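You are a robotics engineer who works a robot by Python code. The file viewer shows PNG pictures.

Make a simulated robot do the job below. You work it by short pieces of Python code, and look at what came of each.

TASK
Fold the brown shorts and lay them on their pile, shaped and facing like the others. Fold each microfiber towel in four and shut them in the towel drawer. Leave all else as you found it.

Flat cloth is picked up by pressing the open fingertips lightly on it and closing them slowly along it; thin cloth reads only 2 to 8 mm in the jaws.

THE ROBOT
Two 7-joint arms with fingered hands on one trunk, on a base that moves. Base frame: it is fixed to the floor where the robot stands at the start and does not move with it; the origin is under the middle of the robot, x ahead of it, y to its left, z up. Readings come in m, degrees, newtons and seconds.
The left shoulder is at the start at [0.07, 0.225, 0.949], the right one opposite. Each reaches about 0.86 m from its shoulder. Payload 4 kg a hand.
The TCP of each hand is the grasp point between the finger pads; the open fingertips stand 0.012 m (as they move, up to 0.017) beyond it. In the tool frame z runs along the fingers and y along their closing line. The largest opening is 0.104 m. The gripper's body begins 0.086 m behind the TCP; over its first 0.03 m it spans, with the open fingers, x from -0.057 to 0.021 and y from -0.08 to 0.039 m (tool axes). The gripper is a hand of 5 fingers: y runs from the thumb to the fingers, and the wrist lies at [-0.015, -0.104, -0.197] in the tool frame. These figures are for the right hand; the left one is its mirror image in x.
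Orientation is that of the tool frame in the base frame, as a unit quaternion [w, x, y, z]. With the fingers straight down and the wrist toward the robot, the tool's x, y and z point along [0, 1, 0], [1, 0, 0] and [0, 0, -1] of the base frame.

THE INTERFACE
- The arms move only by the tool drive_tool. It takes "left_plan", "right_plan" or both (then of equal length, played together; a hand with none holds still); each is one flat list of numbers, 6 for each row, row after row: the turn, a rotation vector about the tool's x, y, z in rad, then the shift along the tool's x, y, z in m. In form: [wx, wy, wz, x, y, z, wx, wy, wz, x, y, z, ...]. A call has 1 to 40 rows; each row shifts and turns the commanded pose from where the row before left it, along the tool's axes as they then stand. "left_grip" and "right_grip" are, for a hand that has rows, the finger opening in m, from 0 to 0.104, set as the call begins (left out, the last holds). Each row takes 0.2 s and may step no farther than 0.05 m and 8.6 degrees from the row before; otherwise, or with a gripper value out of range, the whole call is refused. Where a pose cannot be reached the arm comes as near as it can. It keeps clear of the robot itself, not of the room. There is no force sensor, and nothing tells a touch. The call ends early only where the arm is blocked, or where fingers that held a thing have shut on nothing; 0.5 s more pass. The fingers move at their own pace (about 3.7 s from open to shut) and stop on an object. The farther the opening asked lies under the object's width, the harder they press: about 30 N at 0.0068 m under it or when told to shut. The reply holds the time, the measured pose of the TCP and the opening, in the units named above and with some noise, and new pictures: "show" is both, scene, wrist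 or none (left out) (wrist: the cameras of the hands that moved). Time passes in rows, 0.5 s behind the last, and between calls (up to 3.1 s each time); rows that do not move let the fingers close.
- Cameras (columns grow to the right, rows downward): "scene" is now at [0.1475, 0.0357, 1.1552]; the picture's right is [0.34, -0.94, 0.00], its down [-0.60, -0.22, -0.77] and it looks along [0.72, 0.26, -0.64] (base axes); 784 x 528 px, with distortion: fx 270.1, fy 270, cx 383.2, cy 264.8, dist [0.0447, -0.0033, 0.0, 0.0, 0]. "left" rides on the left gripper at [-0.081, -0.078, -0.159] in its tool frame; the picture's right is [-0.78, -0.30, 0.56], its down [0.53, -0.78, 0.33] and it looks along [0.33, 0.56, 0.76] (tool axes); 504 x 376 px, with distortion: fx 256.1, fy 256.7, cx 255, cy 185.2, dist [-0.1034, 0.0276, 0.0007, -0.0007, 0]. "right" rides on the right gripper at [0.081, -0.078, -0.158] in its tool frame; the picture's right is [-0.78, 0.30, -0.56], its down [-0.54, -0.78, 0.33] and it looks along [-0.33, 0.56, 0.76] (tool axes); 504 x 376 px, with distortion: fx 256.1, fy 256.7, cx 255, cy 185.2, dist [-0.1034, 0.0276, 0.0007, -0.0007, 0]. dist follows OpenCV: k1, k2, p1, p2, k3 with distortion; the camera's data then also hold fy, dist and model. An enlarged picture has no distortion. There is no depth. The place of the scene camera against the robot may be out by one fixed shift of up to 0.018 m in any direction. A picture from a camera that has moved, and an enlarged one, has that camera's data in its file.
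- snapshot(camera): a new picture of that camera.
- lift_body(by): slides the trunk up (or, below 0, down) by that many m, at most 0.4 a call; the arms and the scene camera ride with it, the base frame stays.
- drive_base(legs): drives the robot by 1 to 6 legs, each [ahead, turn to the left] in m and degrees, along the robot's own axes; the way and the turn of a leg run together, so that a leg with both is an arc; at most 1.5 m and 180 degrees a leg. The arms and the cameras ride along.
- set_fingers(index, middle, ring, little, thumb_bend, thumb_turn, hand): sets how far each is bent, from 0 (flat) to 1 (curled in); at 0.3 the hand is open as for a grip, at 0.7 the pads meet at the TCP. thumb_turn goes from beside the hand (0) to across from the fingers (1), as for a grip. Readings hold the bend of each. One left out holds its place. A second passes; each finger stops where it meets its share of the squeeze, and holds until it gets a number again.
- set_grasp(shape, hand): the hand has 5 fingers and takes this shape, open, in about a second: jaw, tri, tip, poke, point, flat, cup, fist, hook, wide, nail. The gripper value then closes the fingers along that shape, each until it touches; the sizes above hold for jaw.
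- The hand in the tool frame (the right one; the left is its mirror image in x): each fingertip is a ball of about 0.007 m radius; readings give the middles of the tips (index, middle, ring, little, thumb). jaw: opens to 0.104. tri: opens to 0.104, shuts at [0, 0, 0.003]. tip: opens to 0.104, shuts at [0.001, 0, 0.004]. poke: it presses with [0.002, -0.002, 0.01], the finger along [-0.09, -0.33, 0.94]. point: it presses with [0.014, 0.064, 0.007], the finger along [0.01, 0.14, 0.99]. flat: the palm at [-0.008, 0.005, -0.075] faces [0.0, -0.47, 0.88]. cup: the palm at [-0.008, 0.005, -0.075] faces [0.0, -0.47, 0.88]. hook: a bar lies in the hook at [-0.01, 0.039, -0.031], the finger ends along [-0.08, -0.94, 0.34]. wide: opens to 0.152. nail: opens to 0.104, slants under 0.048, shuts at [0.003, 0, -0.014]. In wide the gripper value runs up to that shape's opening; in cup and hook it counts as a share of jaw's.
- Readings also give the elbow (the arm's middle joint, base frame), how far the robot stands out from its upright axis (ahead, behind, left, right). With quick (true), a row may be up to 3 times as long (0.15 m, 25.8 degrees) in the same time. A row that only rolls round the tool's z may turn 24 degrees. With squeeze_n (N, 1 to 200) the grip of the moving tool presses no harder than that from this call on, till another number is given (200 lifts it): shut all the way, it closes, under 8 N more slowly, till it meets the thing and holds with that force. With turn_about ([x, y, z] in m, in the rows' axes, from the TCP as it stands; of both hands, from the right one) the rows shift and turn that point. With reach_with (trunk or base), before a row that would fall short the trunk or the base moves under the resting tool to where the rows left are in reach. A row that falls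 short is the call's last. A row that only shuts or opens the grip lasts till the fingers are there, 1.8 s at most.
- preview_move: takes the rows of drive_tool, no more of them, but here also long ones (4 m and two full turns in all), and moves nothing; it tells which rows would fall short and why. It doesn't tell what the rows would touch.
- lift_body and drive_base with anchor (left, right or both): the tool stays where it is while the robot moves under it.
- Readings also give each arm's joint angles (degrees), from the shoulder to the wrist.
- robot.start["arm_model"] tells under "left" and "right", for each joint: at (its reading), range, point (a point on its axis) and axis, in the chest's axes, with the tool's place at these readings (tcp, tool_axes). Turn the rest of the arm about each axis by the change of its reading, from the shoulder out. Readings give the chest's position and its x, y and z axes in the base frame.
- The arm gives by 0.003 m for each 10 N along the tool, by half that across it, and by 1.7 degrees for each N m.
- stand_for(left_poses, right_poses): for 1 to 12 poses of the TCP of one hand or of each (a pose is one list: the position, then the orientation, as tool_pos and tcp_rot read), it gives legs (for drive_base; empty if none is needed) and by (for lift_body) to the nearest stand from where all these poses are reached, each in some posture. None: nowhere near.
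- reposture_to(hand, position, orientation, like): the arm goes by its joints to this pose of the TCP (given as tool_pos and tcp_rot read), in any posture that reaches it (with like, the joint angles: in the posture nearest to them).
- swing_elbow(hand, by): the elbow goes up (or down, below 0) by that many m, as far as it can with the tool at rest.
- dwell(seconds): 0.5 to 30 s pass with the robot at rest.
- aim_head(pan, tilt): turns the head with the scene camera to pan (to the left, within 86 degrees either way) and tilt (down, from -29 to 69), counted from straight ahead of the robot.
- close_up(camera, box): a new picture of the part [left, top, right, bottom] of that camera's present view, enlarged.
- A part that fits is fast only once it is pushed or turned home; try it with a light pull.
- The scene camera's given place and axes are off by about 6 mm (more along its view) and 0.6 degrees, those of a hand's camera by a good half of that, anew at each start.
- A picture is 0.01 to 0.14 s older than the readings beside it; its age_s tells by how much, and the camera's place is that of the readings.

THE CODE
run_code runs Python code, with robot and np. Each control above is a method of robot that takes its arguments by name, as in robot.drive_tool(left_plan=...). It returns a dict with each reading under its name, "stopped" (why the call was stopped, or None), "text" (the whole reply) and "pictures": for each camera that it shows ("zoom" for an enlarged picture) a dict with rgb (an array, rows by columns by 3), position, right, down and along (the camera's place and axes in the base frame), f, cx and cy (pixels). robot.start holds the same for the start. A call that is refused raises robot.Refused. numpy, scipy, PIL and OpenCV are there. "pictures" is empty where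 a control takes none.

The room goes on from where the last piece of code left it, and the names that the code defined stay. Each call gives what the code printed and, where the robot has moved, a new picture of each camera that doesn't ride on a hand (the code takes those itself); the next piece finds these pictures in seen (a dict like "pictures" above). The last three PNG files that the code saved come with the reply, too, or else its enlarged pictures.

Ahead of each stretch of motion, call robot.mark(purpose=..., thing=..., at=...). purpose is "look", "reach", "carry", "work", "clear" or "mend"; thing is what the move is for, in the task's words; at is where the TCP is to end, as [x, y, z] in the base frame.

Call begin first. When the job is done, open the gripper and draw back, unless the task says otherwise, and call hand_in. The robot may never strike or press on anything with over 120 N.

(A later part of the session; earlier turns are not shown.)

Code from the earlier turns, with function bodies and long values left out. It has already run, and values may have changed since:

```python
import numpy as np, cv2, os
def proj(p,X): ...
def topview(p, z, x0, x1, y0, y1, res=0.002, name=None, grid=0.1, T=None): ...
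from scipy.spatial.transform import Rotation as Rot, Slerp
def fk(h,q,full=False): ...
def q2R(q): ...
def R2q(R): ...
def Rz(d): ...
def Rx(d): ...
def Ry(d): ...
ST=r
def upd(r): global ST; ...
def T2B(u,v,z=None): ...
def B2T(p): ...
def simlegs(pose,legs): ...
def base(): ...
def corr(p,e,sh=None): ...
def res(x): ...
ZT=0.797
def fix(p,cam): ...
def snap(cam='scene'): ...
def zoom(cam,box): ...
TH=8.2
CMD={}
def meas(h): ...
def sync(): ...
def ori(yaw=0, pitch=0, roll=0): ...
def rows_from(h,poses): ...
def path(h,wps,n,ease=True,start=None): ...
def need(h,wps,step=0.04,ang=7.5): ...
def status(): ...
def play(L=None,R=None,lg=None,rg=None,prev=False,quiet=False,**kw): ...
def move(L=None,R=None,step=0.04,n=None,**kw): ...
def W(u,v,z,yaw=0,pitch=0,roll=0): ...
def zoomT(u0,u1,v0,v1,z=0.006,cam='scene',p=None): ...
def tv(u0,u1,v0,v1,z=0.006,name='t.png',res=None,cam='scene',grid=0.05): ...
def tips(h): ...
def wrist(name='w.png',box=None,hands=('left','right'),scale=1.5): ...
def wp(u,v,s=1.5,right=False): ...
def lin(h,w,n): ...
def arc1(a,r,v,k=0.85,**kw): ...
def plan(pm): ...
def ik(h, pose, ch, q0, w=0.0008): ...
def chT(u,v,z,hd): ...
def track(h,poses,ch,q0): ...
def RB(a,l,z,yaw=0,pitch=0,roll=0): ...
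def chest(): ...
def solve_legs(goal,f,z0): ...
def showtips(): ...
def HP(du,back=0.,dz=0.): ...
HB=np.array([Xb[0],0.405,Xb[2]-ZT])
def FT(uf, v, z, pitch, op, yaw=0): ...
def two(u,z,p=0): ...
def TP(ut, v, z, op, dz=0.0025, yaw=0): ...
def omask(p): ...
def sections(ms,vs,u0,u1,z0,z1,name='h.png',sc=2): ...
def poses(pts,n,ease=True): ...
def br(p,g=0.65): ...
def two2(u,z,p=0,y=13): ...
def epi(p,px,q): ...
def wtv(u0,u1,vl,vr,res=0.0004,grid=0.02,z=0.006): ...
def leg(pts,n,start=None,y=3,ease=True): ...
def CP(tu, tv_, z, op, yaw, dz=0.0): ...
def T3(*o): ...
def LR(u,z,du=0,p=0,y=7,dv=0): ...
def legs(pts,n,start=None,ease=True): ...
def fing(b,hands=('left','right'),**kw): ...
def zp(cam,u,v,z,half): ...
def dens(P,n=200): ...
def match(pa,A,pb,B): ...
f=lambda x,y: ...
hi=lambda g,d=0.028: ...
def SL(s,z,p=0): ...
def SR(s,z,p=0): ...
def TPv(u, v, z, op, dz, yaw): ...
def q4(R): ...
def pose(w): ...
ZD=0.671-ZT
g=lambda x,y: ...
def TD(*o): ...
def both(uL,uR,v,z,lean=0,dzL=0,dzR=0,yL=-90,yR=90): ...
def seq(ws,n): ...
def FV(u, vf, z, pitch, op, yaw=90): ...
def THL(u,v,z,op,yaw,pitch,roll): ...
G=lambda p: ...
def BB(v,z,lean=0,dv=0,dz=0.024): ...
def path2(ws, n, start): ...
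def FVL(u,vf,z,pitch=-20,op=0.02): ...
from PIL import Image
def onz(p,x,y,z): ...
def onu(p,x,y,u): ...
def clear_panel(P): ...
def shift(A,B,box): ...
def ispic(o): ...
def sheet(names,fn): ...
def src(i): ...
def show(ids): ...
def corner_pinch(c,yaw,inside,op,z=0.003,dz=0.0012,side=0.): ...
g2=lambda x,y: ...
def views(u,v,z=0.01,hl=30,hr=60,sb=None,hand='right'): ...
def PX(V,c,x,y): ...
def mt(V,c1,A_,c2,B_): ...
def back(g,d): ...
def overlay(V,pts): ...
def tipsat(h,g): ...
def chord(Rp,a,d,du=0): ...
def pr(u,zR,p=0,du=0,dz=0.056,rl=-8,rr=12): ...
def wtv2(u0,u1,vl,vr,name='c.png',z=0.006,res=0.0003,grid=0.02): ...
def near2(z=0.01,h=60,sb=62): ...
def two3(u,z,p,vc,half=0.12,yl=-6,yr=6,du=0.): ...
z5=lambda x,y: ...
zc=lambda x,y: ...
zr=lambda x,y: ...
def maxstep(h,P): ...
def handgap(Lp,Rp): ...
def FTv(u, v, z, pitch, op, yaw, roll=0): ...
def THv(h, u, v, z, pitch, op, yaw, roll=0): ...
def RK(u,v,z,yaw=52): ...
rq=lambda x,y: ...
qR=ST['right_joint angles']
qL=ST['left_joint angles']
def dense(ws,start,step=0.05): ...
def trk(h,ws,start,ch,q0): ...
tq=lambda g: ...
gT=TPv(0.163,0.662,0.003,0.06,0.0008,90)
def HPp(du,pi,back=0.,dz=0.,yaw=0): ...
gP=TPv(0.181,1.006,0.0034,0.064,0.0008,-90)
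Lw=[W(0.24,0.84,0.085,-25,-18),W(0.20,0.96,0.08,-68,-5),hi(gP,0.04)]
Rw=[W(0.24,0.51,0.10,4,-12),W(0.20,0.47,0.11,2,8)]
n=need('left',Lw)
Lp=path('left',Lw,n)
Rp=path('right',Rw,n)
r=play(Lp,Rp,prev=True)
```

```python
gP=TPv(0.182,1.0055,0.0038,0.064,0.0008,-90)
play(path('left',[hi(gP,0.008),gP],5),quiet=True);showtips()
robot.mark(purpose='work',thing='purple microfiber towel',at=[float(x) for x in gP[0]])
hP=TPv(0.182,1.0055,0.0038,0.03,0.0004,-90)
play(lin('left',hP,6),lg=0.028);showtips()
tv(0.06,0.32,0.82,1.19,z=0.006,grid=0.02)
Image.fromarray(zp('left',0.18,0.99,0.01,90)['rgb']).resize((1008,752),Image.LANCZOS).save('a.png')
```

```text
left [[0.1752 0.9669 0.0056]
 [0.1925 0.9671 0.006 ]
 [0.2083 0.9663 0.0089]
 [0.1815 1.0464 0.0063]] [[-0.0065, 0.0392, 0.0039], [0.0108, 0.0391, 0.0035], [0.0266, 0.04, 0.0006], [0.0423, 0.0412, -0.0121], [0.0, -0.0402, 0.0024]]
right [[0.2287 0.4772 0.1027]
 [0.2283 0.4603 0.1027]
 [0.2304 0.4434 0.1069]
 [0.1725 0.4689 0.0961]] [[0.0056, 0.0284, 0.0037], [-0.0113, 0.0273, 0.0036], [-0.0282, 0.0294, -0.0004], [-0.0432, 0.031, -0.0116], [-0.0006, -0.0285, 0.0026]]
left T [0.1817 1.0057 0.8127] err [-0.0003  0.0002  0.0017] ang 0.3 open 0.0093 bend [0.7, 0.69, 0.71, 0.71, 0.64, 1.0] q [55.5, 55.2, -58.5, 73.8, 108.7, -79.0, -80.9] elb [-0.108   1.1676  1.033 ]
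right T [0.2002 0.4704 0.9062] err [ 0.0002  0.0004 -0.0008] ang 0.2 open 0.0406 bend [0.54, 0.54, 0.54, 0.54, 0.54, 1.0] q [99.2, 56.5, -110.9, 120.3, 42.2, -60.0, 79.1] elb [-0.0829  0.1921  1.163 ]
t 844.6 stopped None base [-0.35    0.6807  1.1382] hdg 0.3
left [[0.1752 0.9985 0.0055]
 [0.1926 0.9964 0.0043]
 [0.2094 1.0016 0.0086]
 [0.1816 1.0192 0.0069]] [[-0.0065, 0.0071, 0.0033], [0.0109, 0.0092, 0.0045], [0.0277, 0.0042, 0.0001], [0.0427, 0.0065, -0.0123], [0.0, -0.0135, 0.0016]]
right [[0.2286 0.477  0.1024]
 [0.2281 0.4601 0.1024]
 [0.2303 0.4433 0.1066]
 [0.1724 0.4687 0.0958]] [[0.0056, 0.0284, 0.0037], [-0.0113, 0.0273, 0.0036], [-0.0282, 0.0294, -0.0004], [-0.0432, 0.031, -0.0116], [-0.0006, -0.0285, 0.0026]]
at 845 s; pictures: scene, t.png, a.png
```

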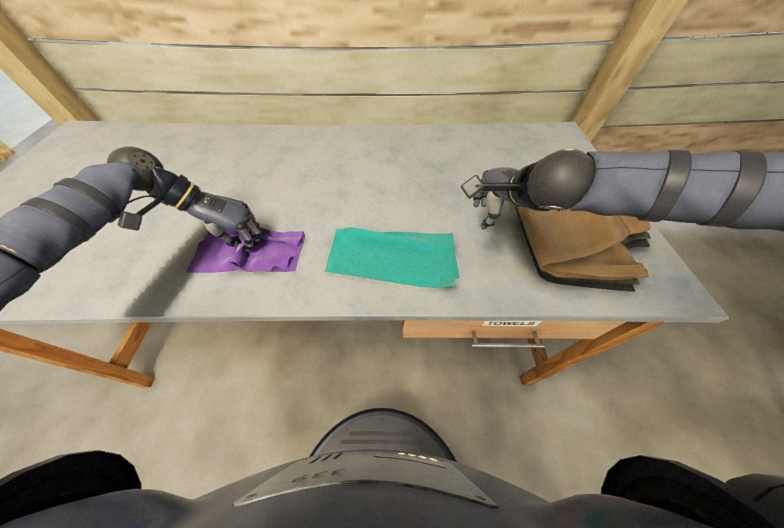

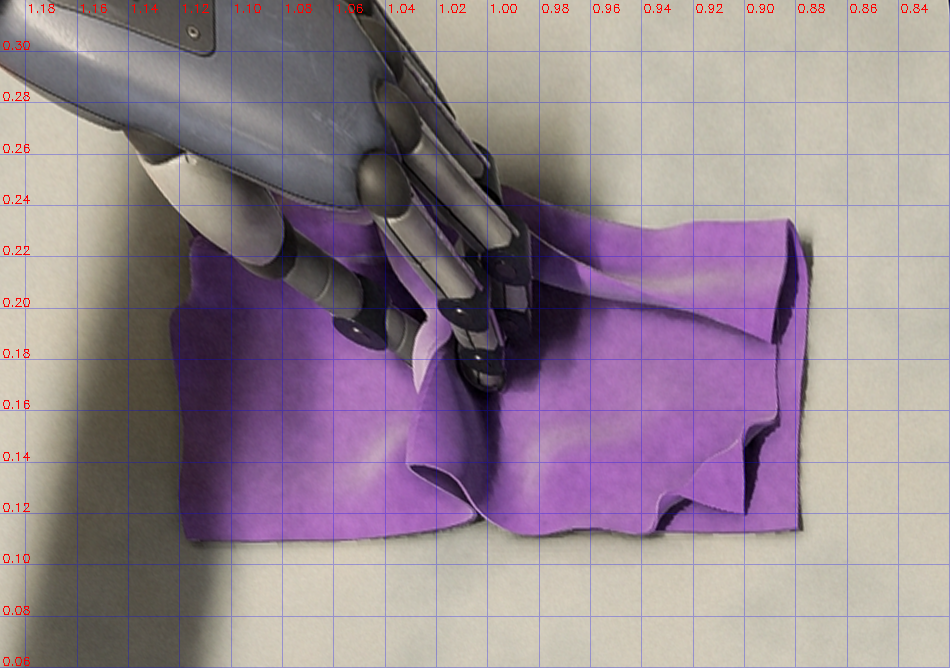

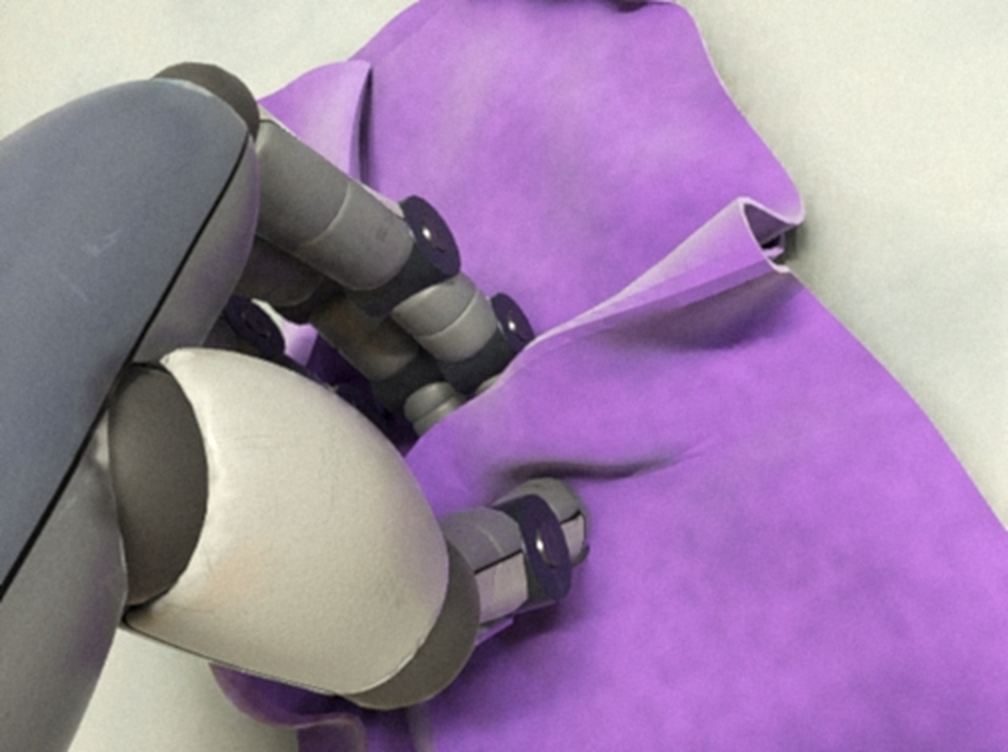

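```python
hP2=hi(hP,0.0004)
play([hP2]*5,lg=0.002);showtips()
Image.fromarray(zp('left',0.18,0.99,0.01,70)['rgb']).resize((1008,752),Image.LANCZOS).save('c.png')
Lw=[W(0.182,1.0055,0.06,-90),W(0.17,0.995,0.18,-90)]
r=move(L=Lw,n=12,prev=True)
if 'every row is in reach' in r['text']:
    move(L=Lw,n=12);showtips()
    la=zp('left',0.17,0.995,0.11,130);Image.fromarray(la['rgb']).resize((1008,752),Image.LANCZOS).save('a.png')
    p=snap('scene');x,y=proj(p,T2B(0.17,0.995,ZT+0.11))[0];S=zoom('scene',[x-75,y-50,x+75,y+50]);Image.fromarray(S['rgb']).save('b.png')
```

```text
left T [0.1815 1.0059 0.8133] err [-0.0005  0.0004  0.0019] ang 0.3 open 0.0 bend [0.7, 0.71, 0.71, 0.72, 0.67, 1.0] q [55.6, 55.3, -58.5, 73.8, 108.7, -79.1, -80.9] elb [-0.108   1.1676  1.033 ]
right T [0.2001 0.4704 0.9063] err [ 0.0001  0.0004 -0.0007] ang 0.2 open 0.0406 bend [0.54, 0.54, 0.54, 0.54, 0.54, 1.0] q [99.2, 56.5, -110.9, 120.3, 42.2, -60.0, 79.1] elb [-0.0829  0.1921  1.163 ]
t 846.1 stopped None base [-0.3501  0.6806  1.1382] hdg 0.3
left [[0.1753 1.0006 0.0055]
 [0.1913 1.0015 0.0056]
 [0.2085 1.006  0.0088]
 [0.1812 1.0159 0.0073]] [[-0.0062, 0.0052, 0.0039], [0.0098, 0.0044, 0.0037], [0.027, 0.0, 0.0005], [0.0431, 0.0021, -0.012], [-0.0003, -0.01, 0.0019]]
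right [[0.2285 0.477  0.1025]
 [0.228  0.4601 0.1025]
 [0.2302 0.4433 0.1067]
 [0.1723 0.4687 0.0959]] [[0.0056, 0.0284, 0.0037], [-0.0113, 0.0273, 0.0036], [-0.0282, 0.0294, -0.0004], [-0.0432, 0.031, -0.0116], [-0.0006, -0.0285, 0.0026]]
every row is in reach
left fingertips at the last pose, as now bent (base frame): [[0.68, 0.959, 0.973], [0.696, 0.962, 0.973], [0.713, 0.968, 0.976], [0.728, 0.969, 0.989], [0.683, 0.974, 0.975]]
left T [0.1689 0.9956 0.9771] err [-0.0011  0.0006  0.0001] ang 0.3 open 0.0 bend [0.69, 0.71, 0.71, 0.72, 0.67, 1.0] q [70.1, 58.9, -54.0, 83.5, 112.0, -92.4, -64.3] elb [-0.103   1.1811  1.087 ]
right T [0.2004 0.4707 0.9061] err [ 0.0004  0.0007 -0.0009] ang 0.2 open 0.0406 bend [0.54, 0.54, 0.54, 0.54, 0.54, 1.0] q [99.1, 56.5, -110.9, 120.2, 42.1, -60.0, 79.2] elb [-0.0829  0.1921  1.163 ]
t 849.0 stopped None base [-0.3497  0.6811  1.139 ] hdg 0.3
left [[0.1618 0.991  0.1679]
 [0.1759 0.9911 0.169 ]
 [0.1959 0.9957 0.1725]
 [0.1666 1.0056 0.1702]] [[-0.0071, 0.0046, 0.0052], [0.007, 0.0045, 0.0041], [0.027, 0.0, 0.0005], [0.0431, 0.0021, -0.012], [-0.0022, -0.01, 0.0029]]
right [[0.2289 0.4774 0.1023]
 [0.2284 0.4605 0.1023]
 [0.2305 0.4436 0.1065]
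 [0.1726 0.4691 0.0957]] [[0.0056, 0.0284, 0.0037], [-0.0113, 0.0273, 0.0036], [-0.0282, 0.0294, -0.0004], [-0.0432, 0.031, -0.0116], [-0.0006, -0.0285, 0.0026]]
at 851 s; pictures: scene, c.png, a.png, b.png
```

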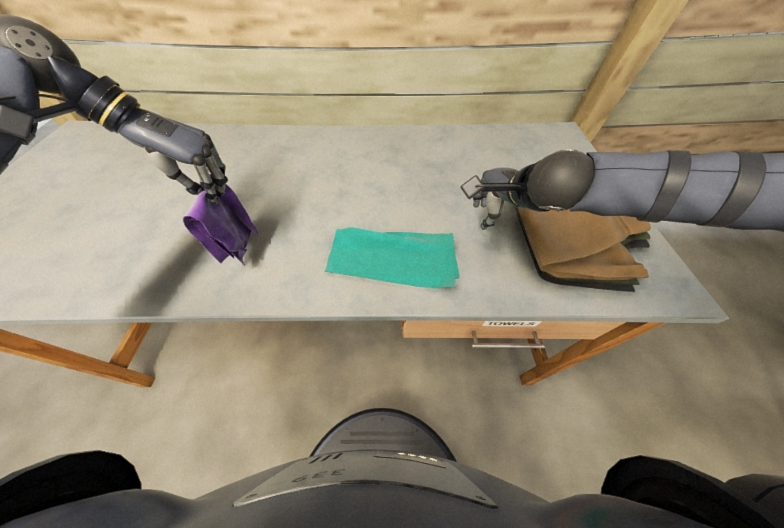

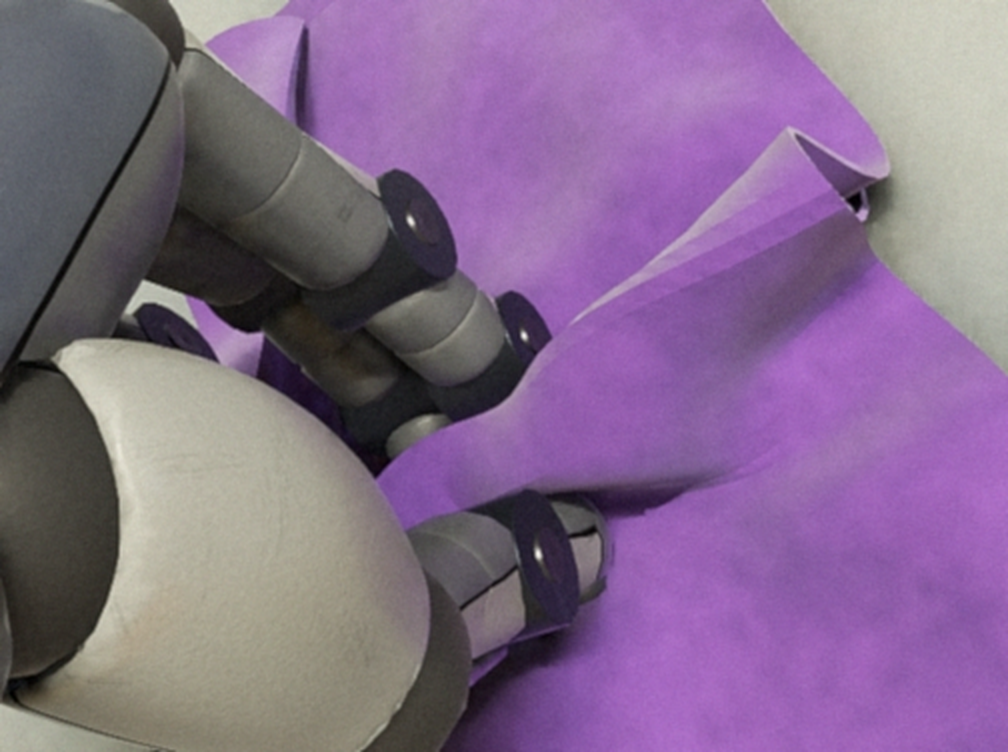

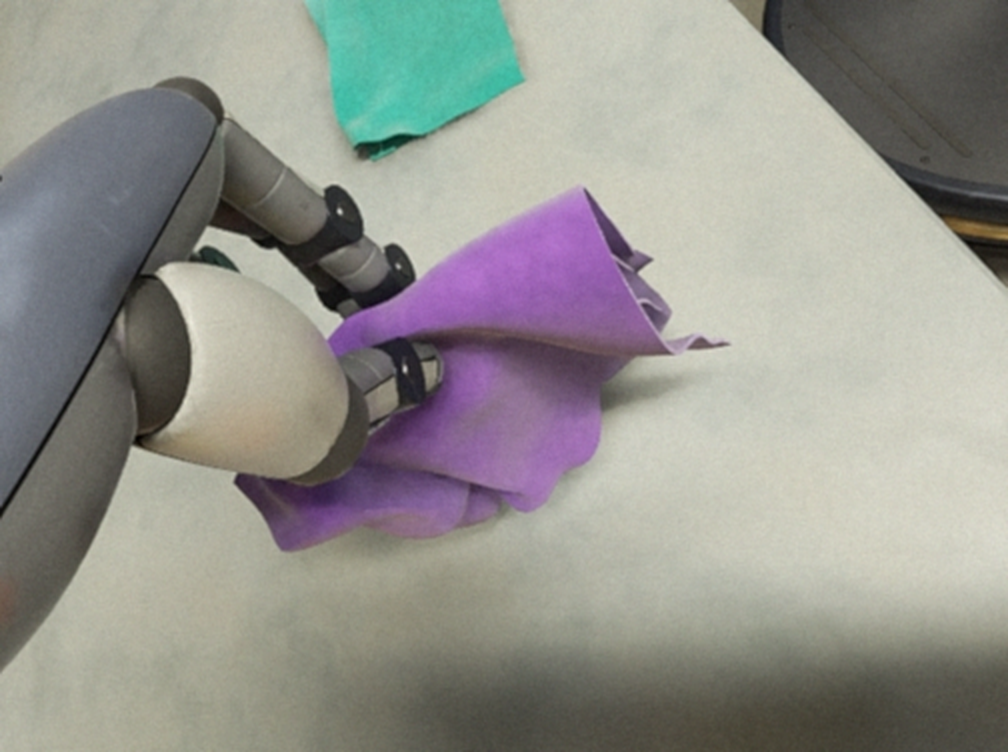

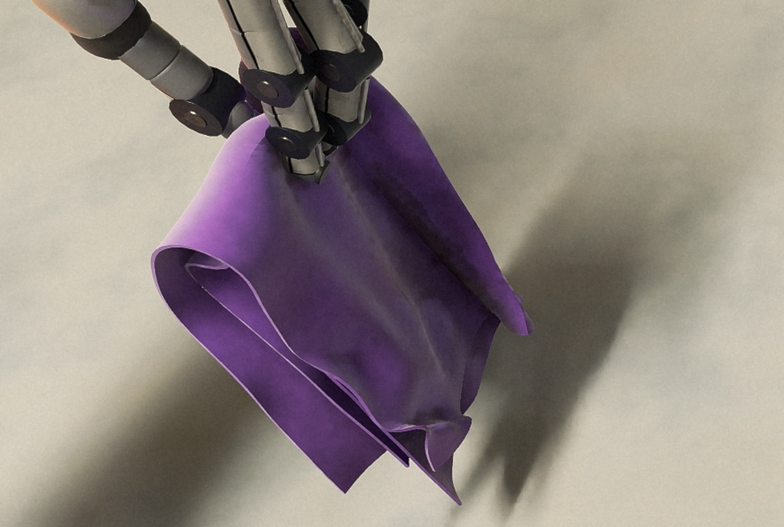

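```python
goal=np.r_[T2B(-0.585,0.615)[:2],TH]
lg_=solve_legs(goal,lambda z:[[z[0],z[1]],[z[0],z[2]]],[-0.125,28,-28]);print(lg_)
c=chest()
for k_ in range(1,3):
    s=simlegs(c,lg_[:k_]);print(B2T(np.r_[s[:2],0])[:2].round(3),round(s[2]-TH,1))
robot.mark(purpose='reach',thing='handle of the towel drawer',at=[float(a) for a in HP(0)[0]])
r=upd(robot.drive_base(legs=lg_));sync();status();print(r['stopped'])
Image.fromarray(snap('right')['rgb']).resize((1008,752),Image.LANCZOS).save('a.png')
```

```text
[[-0.12373849505073502, 30.946785514550346], [-0.12373849505073502, -31.246785514550453]]
[-0.467  0.648] 31.2
[-0.585  0.615] -0.0
left T [-0.0683  0.931   0.9773] err [0. 0. 0.] ang 0.0 open 0.0 bend [0.69, 0.71, 0.71, 0.72, 0.67, 1.0] q [70.9, 59.4, -55.6, 83.6, 112.5, -91.6, -64.7] elb [-0.3427  1.1166  1.091 ]
right T [-0.036   0.4061  0.9062] err [0. 0. 0.] ang 0.0 open 0.0406 bend [0.54, 0.54, 0.54, 0.54, 0.54, 1.0] q [98.7, 56.4, -110.6, 120.3, 41.8, -60.2, 79.7] elb [-0.3176  0.1269  1.163 ]
t 854.8 stopped None base [-0.5867  0.6148  1.1399] hdg 0.2
None
at 855 s; pictures: scene, a.png
```

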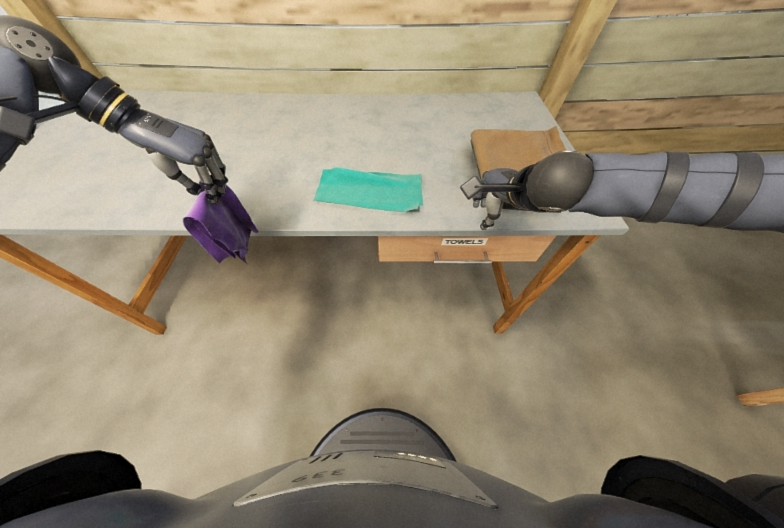

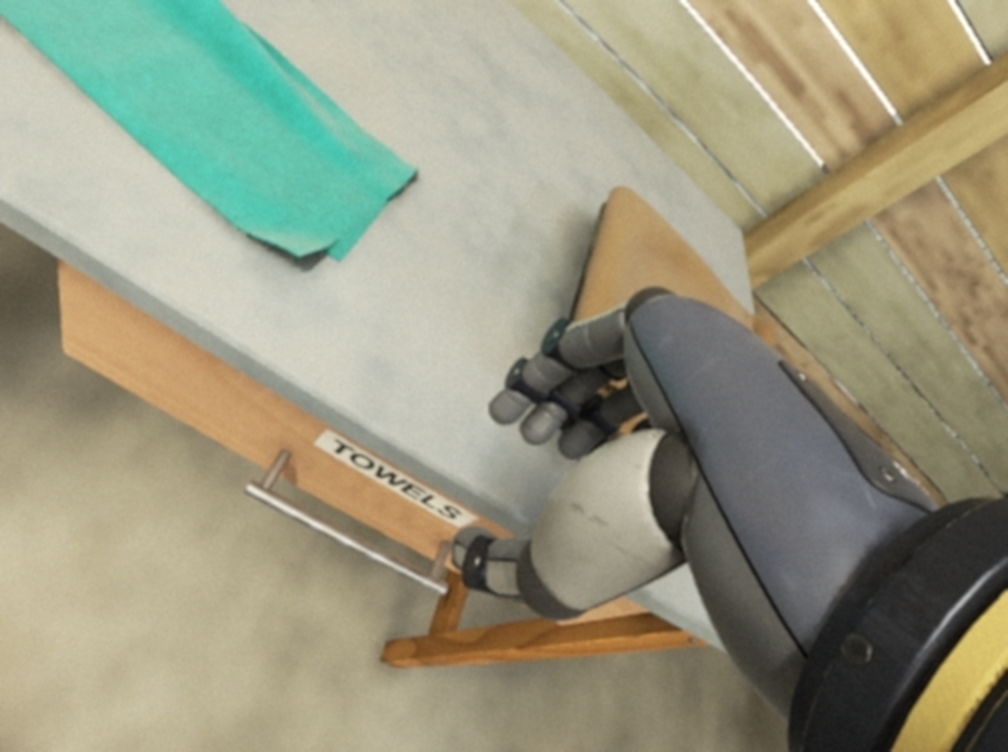

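```python
rb=zp('right',HB[0],0.395,HB[2],60);S=zoomT(-0.06,0.04,0.28,0.51,HB[2],'scene')
Image.fromarray(rb['rgb']).resize((1008,752),Image.LANCZOS).save('a.png');Image.fromarray(S['rgb']).save('b.png')
for v in (0.317,0.476): print(proj(rb,T2B(HB[0],v,ZT+HB[2]))*2,proj(S,T2B(HB[0],v,ZT+HB[2])))
```

```text
[[797.5726 497.3466]] [[633.3665 276.1937]]
[[209.7211 193.069 ]] [[122.0584 272.5551]]
at 860 s; pictures: a.png, b.png
```

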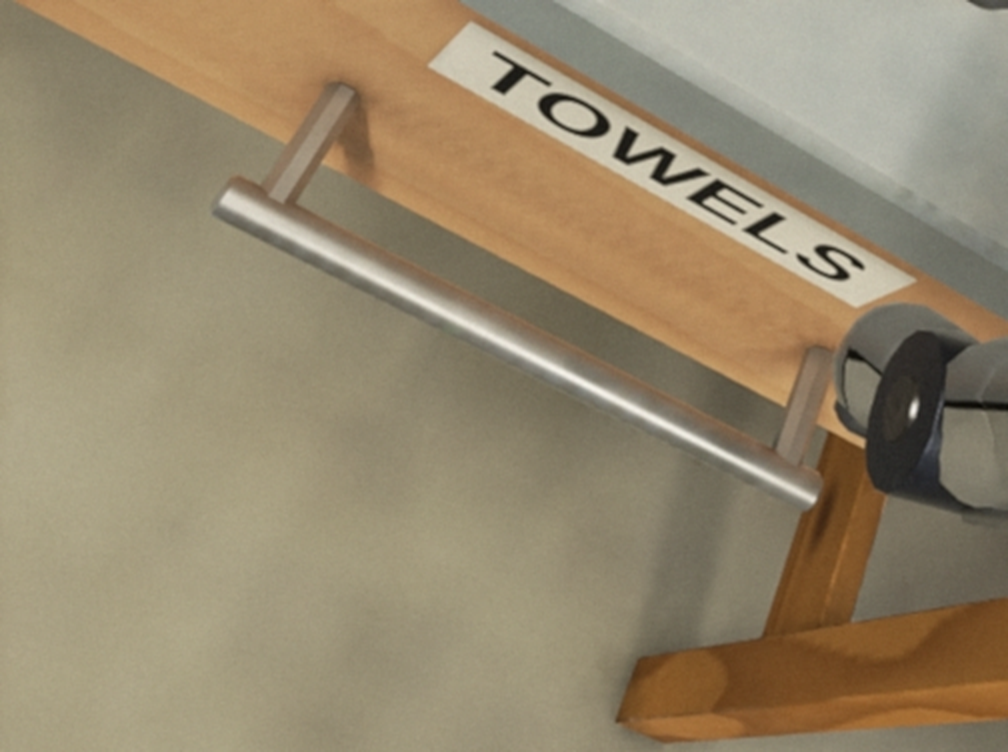

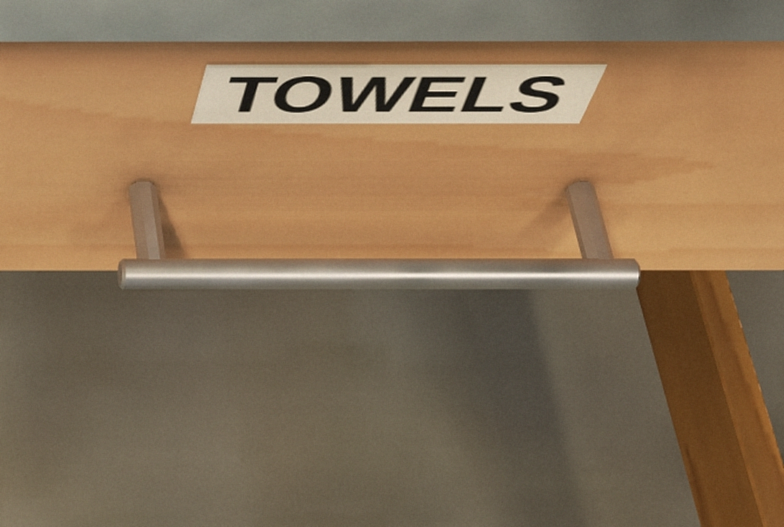

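```python
PI2=58
Rw=[W(-0.085,0.405,0.02,0,36),HPp(0,PI2,0.055),HPp(0,PI2,0.02),HPp(0,PI2)]
n=need('right',Rw);Rp=path('right',Rw,n);print(n)
R2=path('right',[HPp(-0.286,PI2)],12,start=Rp[-1])+path('right',[HPp(-0.286,PI2,0.04)],2,False,start=HPp(-0.286,PI2))
r=play(None,Rp+R2,prev=True)
# knuckle clearance to the table's edge
for g_ in Rp[-8:]:
    pts=np.array([[0,0.05,-0.04],[0,0.045,-0.07],[0,0.036,0.0],[0,0.039,-0.1]])@g_[1].T+g_[0]
    print(np.array([(B2T(p_)-[0,0,ZT])[[0,2]] for p_ in pts]).round(3).tolist())
```

```text
12
every row is in reach
right fingertips at the last pose, as now bent (base frame): [[0.293, 0.317, 0.735], [0.295, 0.3, 0.735], [0.295, 0.283, 0.738], [0.288, 0.267, 0.746], [0.263, 0.307, 0.687]]
[[-0.06, 0.1], [-0.08, 0.124], [-0.052, 0.059], [-0.1, 0.146]]
[[-0.07, 0.076], [-0.092, 0.096], [-0.056, 0.035], [-0.115, 0.116]]
[[-0.072, 0.044], [-0.097, 0.062], [-0.054, 0.006], [-0.123, 0.079]]
[[-0.07, 0.013], [-0.096, 0.027], [-0.047, -0.023], [-0.123, 0.041]]
[[-0.064, -0.011], [-0.092, 0.001], [-0.038, -0.044], [-0.121, 0.012]]
[[-0.047, -0.025], [-0.075, -0.013], [-0.02, -0.058], [-0.103, -0.002]]
[[-0.029, -0.034], [-0.057, -0.023], [-0.003, -0.067], [-0.086, -0.012]]
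[[-0.017, -0.042], [-0.045, -0.03], [0.01, -0.075], [-0.073, -0.02]]
at 860 s; pictures: scene
```

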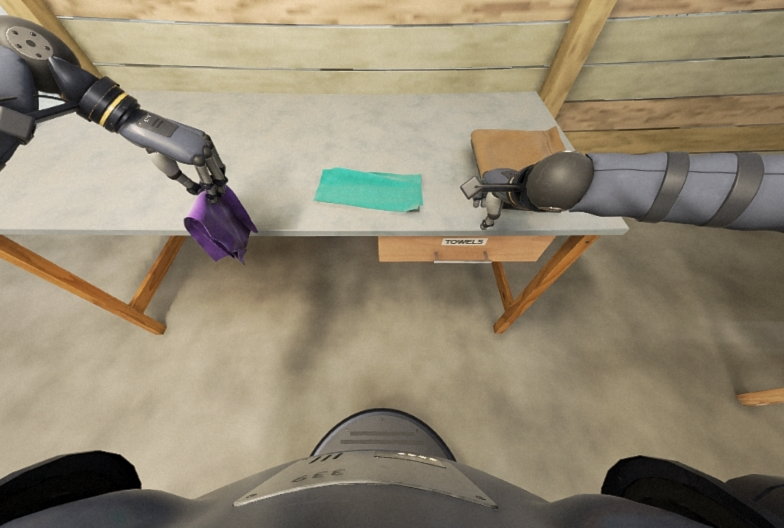

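```python
for PI2 in (62,60,58):
    Rw=[W(-0.085,0.405,0.02,0,38),HPp(0,PI2,0.055),HPp(0,PI2,0.02),HPp(0,PI2)]
    Rp=path('right',Rw,14)
    R2=path('right',[HPp(-0.286,PI2)],12,start=Rp[-1])+path('right',[HPp(-0.286,PI2,0.04)],2,False,start=HPp(-0.286,PI2))
    r=play(None,Rp+R2,prev=True)
    if 'every row is in reach' in r['text']: break
print(PI2)
play(None,Rp,quiet=True)
play(None,[CMD['right']]*2,rg=0);showtips()
Image.fromarray(zp('right',HB[0],0.405,HB[2],80)['rgb']).resize((1008,752),Image.LANCZOS).save('a.png')
```

```text
every row is in reach
right fingertips at the last pose, as now bent (base frame): [[0.29, 0.317, 0.734], [0.292, 0.3, 0.734], [0.292, 0.283, 0.736], [0.284, 0.266, 0.744], [0.263, 0.307, 0.684]]
62
left T [-0.0674  0.9314  0.9766] err [ 0.0009  0.0005 -0.0007] ang 0.0 open 0.0 bend [0.69, 0.71, 0.71, 0.72, 0.67, 1.0] q [70.9, 59.3, -55.6, 83.6, 112.5, -91.6, -64.7] elb [-0.3417  1.1165  1.091 ]
right T [-0.0087  0.4051  0.6904] err [ 0.0004  0.0001 -0.0012] ang 0.9 open 0.0028 bend [0.71, 0.71, 0.68, 0.7, 0.72, 1.0] q [48.5, 33.4, -117.9, 75.8, -57.6, -85.4, 143.5] elb [-0.3076  0.2245  0.944 ]
t 866.6 stopped None base [-0.5856  0.6154  1.1399] hdg 0.2
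left [[-0.0744  0.9268  0.1674]
 [-0.0604  0.927   0.1685]
 [-0.0404  0.9316  0.1722]
 [-0.0679  0.9415  0.1697]] [[-0.0071, 0.0046, 0.0052], [0.007, 0.0045, 0.0041], [0.027, 0.0, 0.0005], [0.0431, 0.0021, -0.012], [-0.0005, -0.0101, 0.0029]]
right [[-0.0033  0.409  -0.1084]
 [-0.0037  0.3956 -0.1093]
 [-0.0045  0.3778 -0.1045]
 [-0.0091  0.4056 -0.1165]] [[0.0039, 0.0072, 0.0022], [-0.0095, 0.006, 0.0024], [-0.0274, 0.0097, -0.0004], [-0.0428, 0.0091, -0.0138], [0.0006, -0.0027, 0.001]]
at 867 s; pictures: scene, a.png
```

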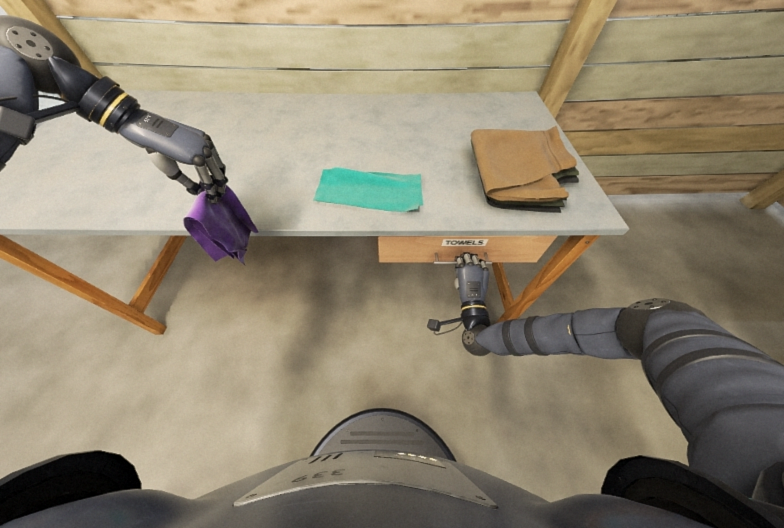

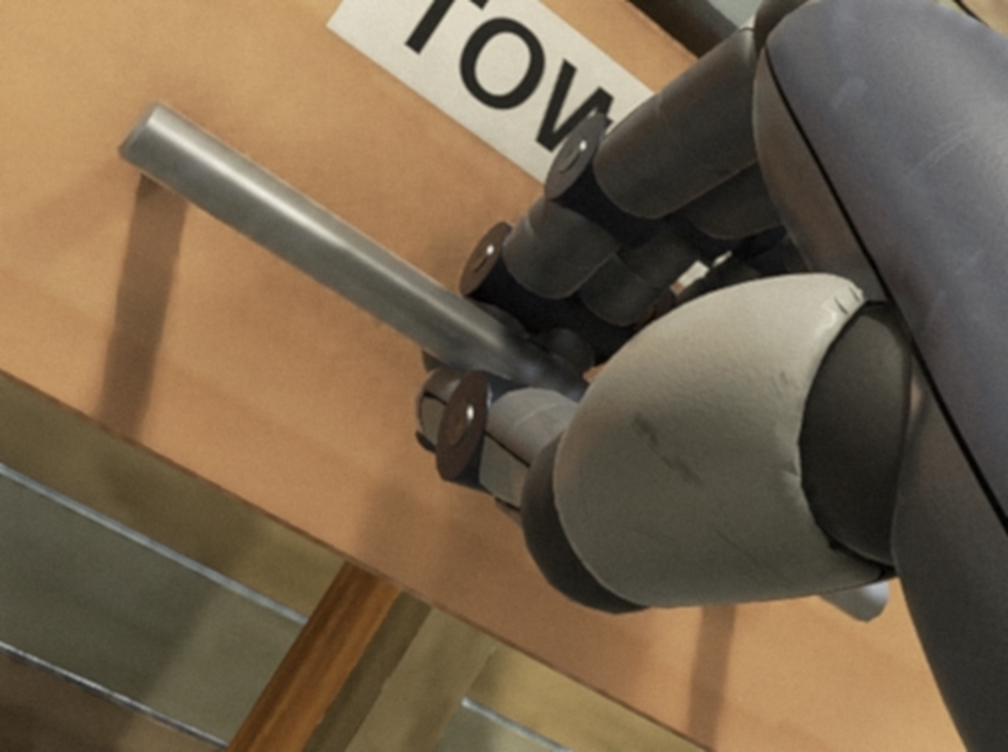

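```python
n=18
Rp=path('right',[HPp(-0.284,62)],n);Lp=path('left',[W(-0.10,0.66,0.165,-90)],n)
r=play(Lp,Rp,prev=True)
if 'every row is in reach' in r['text']:
    robot.mark(purpose='work',thing='pull the towel drawer open',at=[float(a) for a in Rp[-1][0]])
    play(Lp,Rp);showtips()
    tv(-0.32,0.05,0.14,0.70,z=ZD+0.02,grid=0.05)
    la=snap('left');Image.fromarray(la['rgb']).resize((1008,752),Image.LANCZOS).save('a.png')
```

```text
every row is in reach
left fingertips at the last pose, as now bent (base frame): [[0.461, 0.588, 0.957], [0.475, 0.591, 0.958], [0.495, 0.598, 0.961], [0.51, 0.598, 0.974], [0.465, 0.604, 0.959]]
right fingertips at the last pose, as now bent (base frame): [[0.316, 0.319, 0.696], [0.318, 0.304, 0.695], [0.319, 0.288, 0.701], [0.31, 0.27, 0.706], [0.311, 0.314, 0.689]]
left T [-0.0989  0.6597  0.961 ] err [ 0.0011 -0.0003 -0.001 ] ang 0.3 open 0.0 bend [0.69, 0.71, 0.71, 0.72, 0.67, 1.0] q [72.9, 34.5, -63.8, 100.8, 95.9, -75.5, -28.1] elb [-0.2454  1.0137  1.065 ]
right T [-0.2932  0.4037  0.6914] err [-0.0001 -0.0013 -0.0002] ang 1.2 open 0.0015 bend [0.71, 0.71, 0.69, 0.7, 0.71, 1.0] q [6.8, 47.1, -99.5, 98.9, -92.8, -101.0, 126.6] elb [-0.4892  0.1627  0.902 ]
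t 875.1 stopped None base [-0.5857  0.6149  1.1396] hdg 0.2
left [[-0.1059  0.655   0.1518]
 [-0.0918  0.6552  0.1529]
 [-0.0719  0.6598  0.1566]
 [-0.0994  0.6698  0.1541]] [[-0.0071, 0.0046, 0.0052], [0.007, 0.0045, 0.0041], [0.027, 0.0, 0.0005], [0.0431, 0.0021, -0.012], [-0.0005, -0.0101, 0.0029]]
right [[-0.2879  0.4105 -0.1089]
 [-0.2891  0.3929 -0.1088]
 [-0.2903  0.376  -0.1037]
 [-0.2932  0.4013 -0.1177]] [[0.0067, 0.0058, 0.0028], [-0.0109, 0.0051, 0.002], [-0.0279, 0.0089, -0.0012], [-0.0449, 0.0081, -0.0115], [-0.0023, -0.0045, 0.0024]]
at 877 s; pictures: scene, t.png, a.png
```

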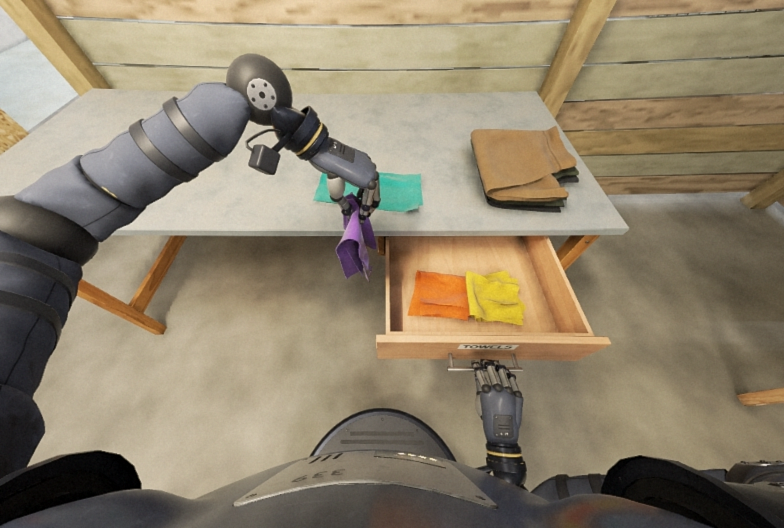

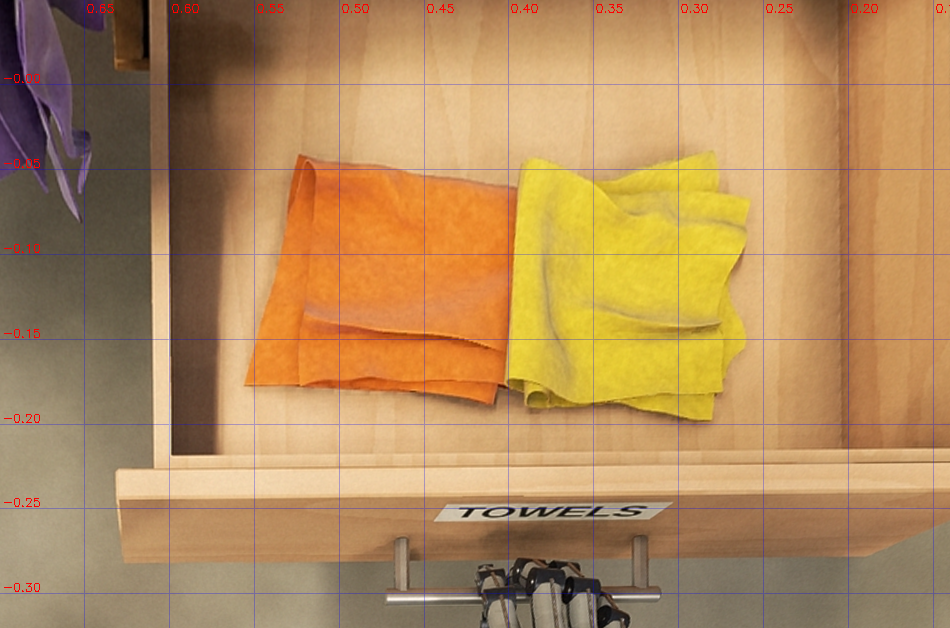

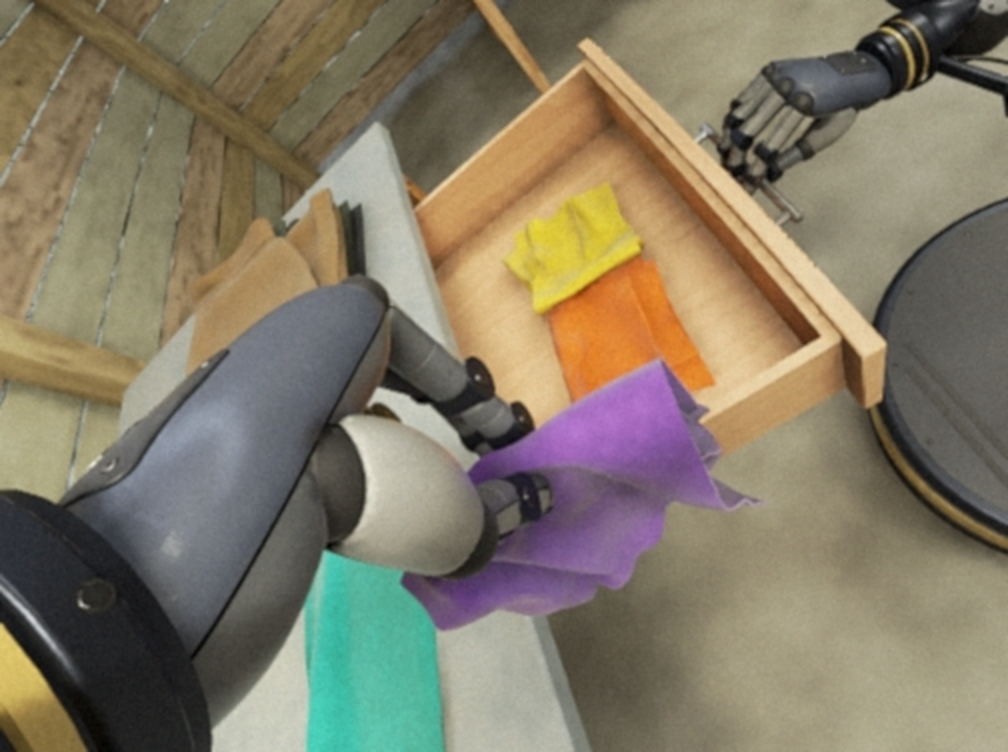

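```python
p=snap('scene');x,y=proj(p,T2B(-0.10,0.66,ZT+0.09))[0];S=zoom('scene',[x-75,y-50,x+75,y+50]);Image.fromarray(S['rgb']).save('b.png')
la=zp('left',-0.11,0.66,0.10,110);Image.fromarray(la['rgb']).resize((1008,752),Image.LANCZOS).save('a.png')
Image.fromarray(snap('right')['rgb']).resize((1008,752),Image.LANCZOS).save('c.png')
```

```text
at 882 s; pictures: b.png, a.png, c.png
```

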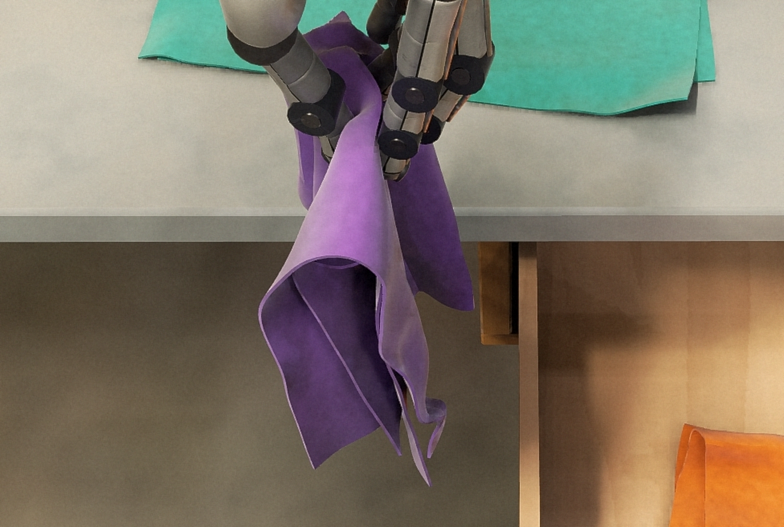

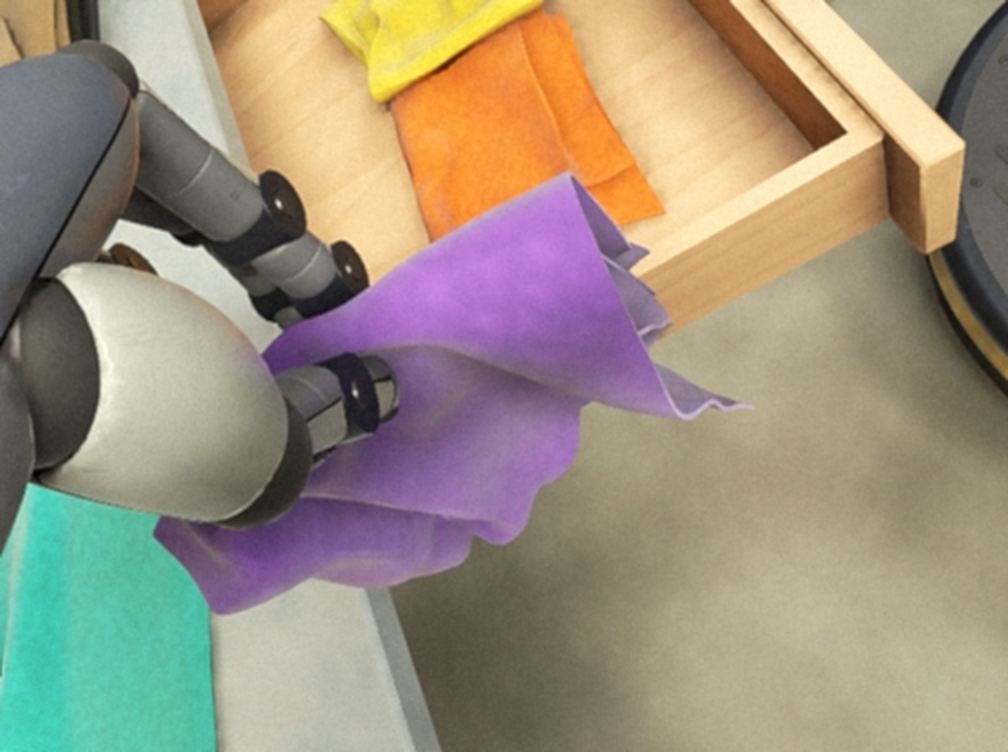

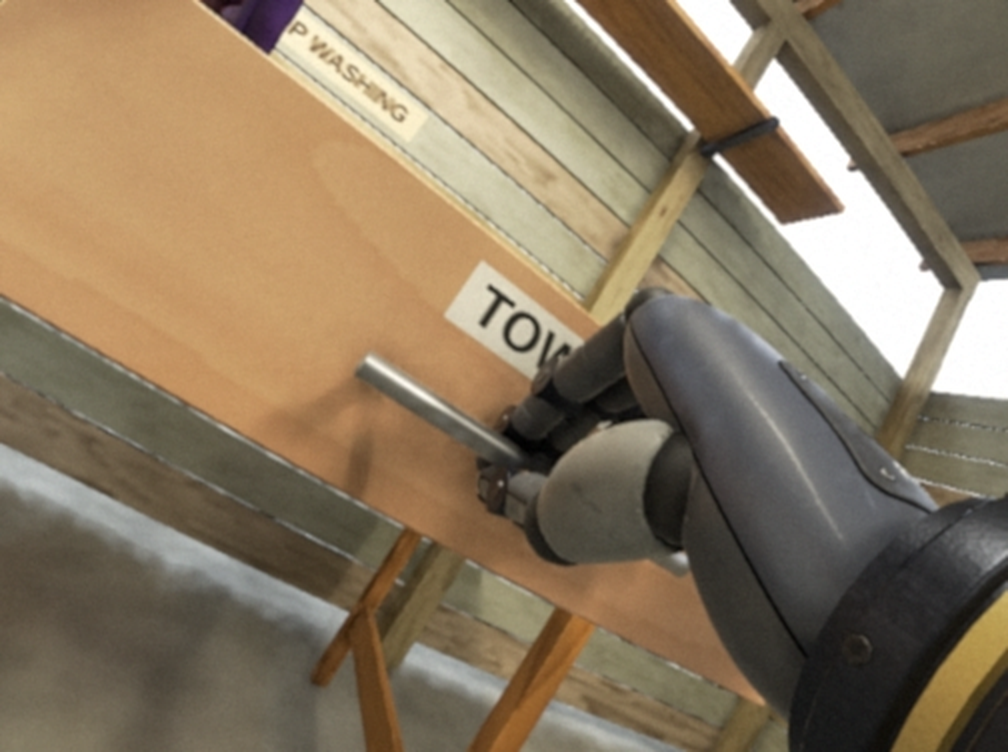

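```python
lq=lambda x,y:(la,(x+.5)/2-.5,(y+.5)/2-.5)
print('A',T3((S,314,469),lq(754,407)))
print('B',T3((S,430,486),lq(649,251)))
print('C',T3((S,401,455),lq(672,322)))
print('apex',T3((S,365,262),lq(570,172)))
print('elbowL',T3((S,260,310),lq(685,417)))
print('far apex',T3((S,343,12),lq(155,530)),T3((S,343,12),lq(215,613)))
print('far left',T3((S,306,208),lq(215,613)),T3((S,306,208),lq(385,587)))
print(B2T(CMD['left'][0])-[0,0,ZT])
```

```text
A (array([-0.1636,  0.6909,  0.04  ]), array([0.0001, 0.0001]))
B (array([-0.1667,  0.6392,  0.043 ]), array([0.0077, 0.0077]))
C (array([-0.156 ,  0.6568,  0.0391]), array([0.0004, 0.0004]))
apex (array([-0.1659,  0.6587,  0.1702]), array([0.0008, 0.0008]))
elbowL (array([-0.1551,  0.701 ,  0.1293]), array([0.0011, 0.0011]))
far apex (array([-0.0292,  0.6778,  0.157 ]), array([0.0018, 0.0018])) (array([-0.0008,  0.6884,  0.121 ]), array([0.0088, 0.0088]))
far left (array([-0.0306,  0.6966,  0.0941]), array([0.0328, 0.0328])) (array([-0.0371,  0.7004,  0.059 ]), array([0.0053, 0.0053]))
[-0.1    0.66   0.165]
at 882 s; pictures: none, as the robot has not moved
```

```python
uD=-0.115
La=path('left',[W(uD+0.005,0.575,ZD+0.265,-90),W(uD,0.553,ZD+0.215,-90),W(uD,0.574,ZD+0.158,-90)],12)
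Lb=path('left',[W(uD,0.568,ZD+0.136,-90,-2),W(uD,0.54,ZD+0.119,-90,-6),W(uD,0.50,ZD+0.093,-90,-12),W(uD,0.468,ZD+0.068,-90,-19),W(uD,0.447,ZD+0.053,-90,-25)],16,start=La[-1])
a=CMD['right'];b=HPp(-0.284,62,0.04)
Rp=[a]*5+path('right',[b,W(-0.345,0.35,-0.04,15,48),W(-0.32,0.27,0.02,42,26),W(-0.21,0.23,0.10,62,8)],23,start=a)
print(maxstep('left',La+Lb),maxstep('right',Rp),handgap(La+Lb,Rp).min())
r=play(La+Lb,Rp,prev=True)
ch=chT(-0.586,0.615,1.139,0.2)
q=trk('right',[b,W(-0.345,0.35,-0.04,15,48),W(-0.32,0.27,0.02,42,26),W(-0.21,0.23,0.10,62,8)],a,ch,ST['right_joint angles'])
```

```text
(np.float64(2.7), np.float64(0.028)) (np.float64(5.8), np.float64(0.02)) 0.158
right hand would fall short: row 23, 24, 25, 26, 27, 28 (row 23: joint 2, 7 at its end (1 is at the shoulder); short by 0.015 m and 3.0 degrees; another posture of the arm reaches the last pose; with reach_with the robot looks for a place from which the rows are in reach)
left fingertips at the last pose, as now bent (base frame): [[0.476, 0.378, 0.717], [0.49, 0.38, 0.718], [0.51, 0.385, 0.723], [0.526, 0.38, 0.734], [0.48, 0.391, 0.725]]
right fingertips at the last pose, as now bent (base frame): [[0.417, 0.158, 0.895], [0.429, 0.15, 0.896], [0.446, 0.149, 0.899], [0.462, 0.144, 0.911], [0.418, 0.149, 0.895]]
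  [-0.33  0.41 -0.09] [   4.   49. -102.  103.  -97. -104.  125.] err 0.000 0.0 elb [-0.5   0.15  0.91]
  [-0.34  0.35 -0.04] [   9.   76. -107.  122.  -99.  -84.  134.] err 0.000 0.0 elb [-0.5   0.07  1.04]
  [-0.32  0.27  0.02] [ -11.  114.  -68.  127. -117.  -48.  172.] err 0.000 0.0 elb [-0.48  0.08  1.25]
  [-0.21  0.23  0.1 ] [ -38.  147.  -42.  125. -105.  -55.  172.] err 0.046 11.6 elb [-0.34  0.2   1.34]
at 886 s; pictures: scene
```

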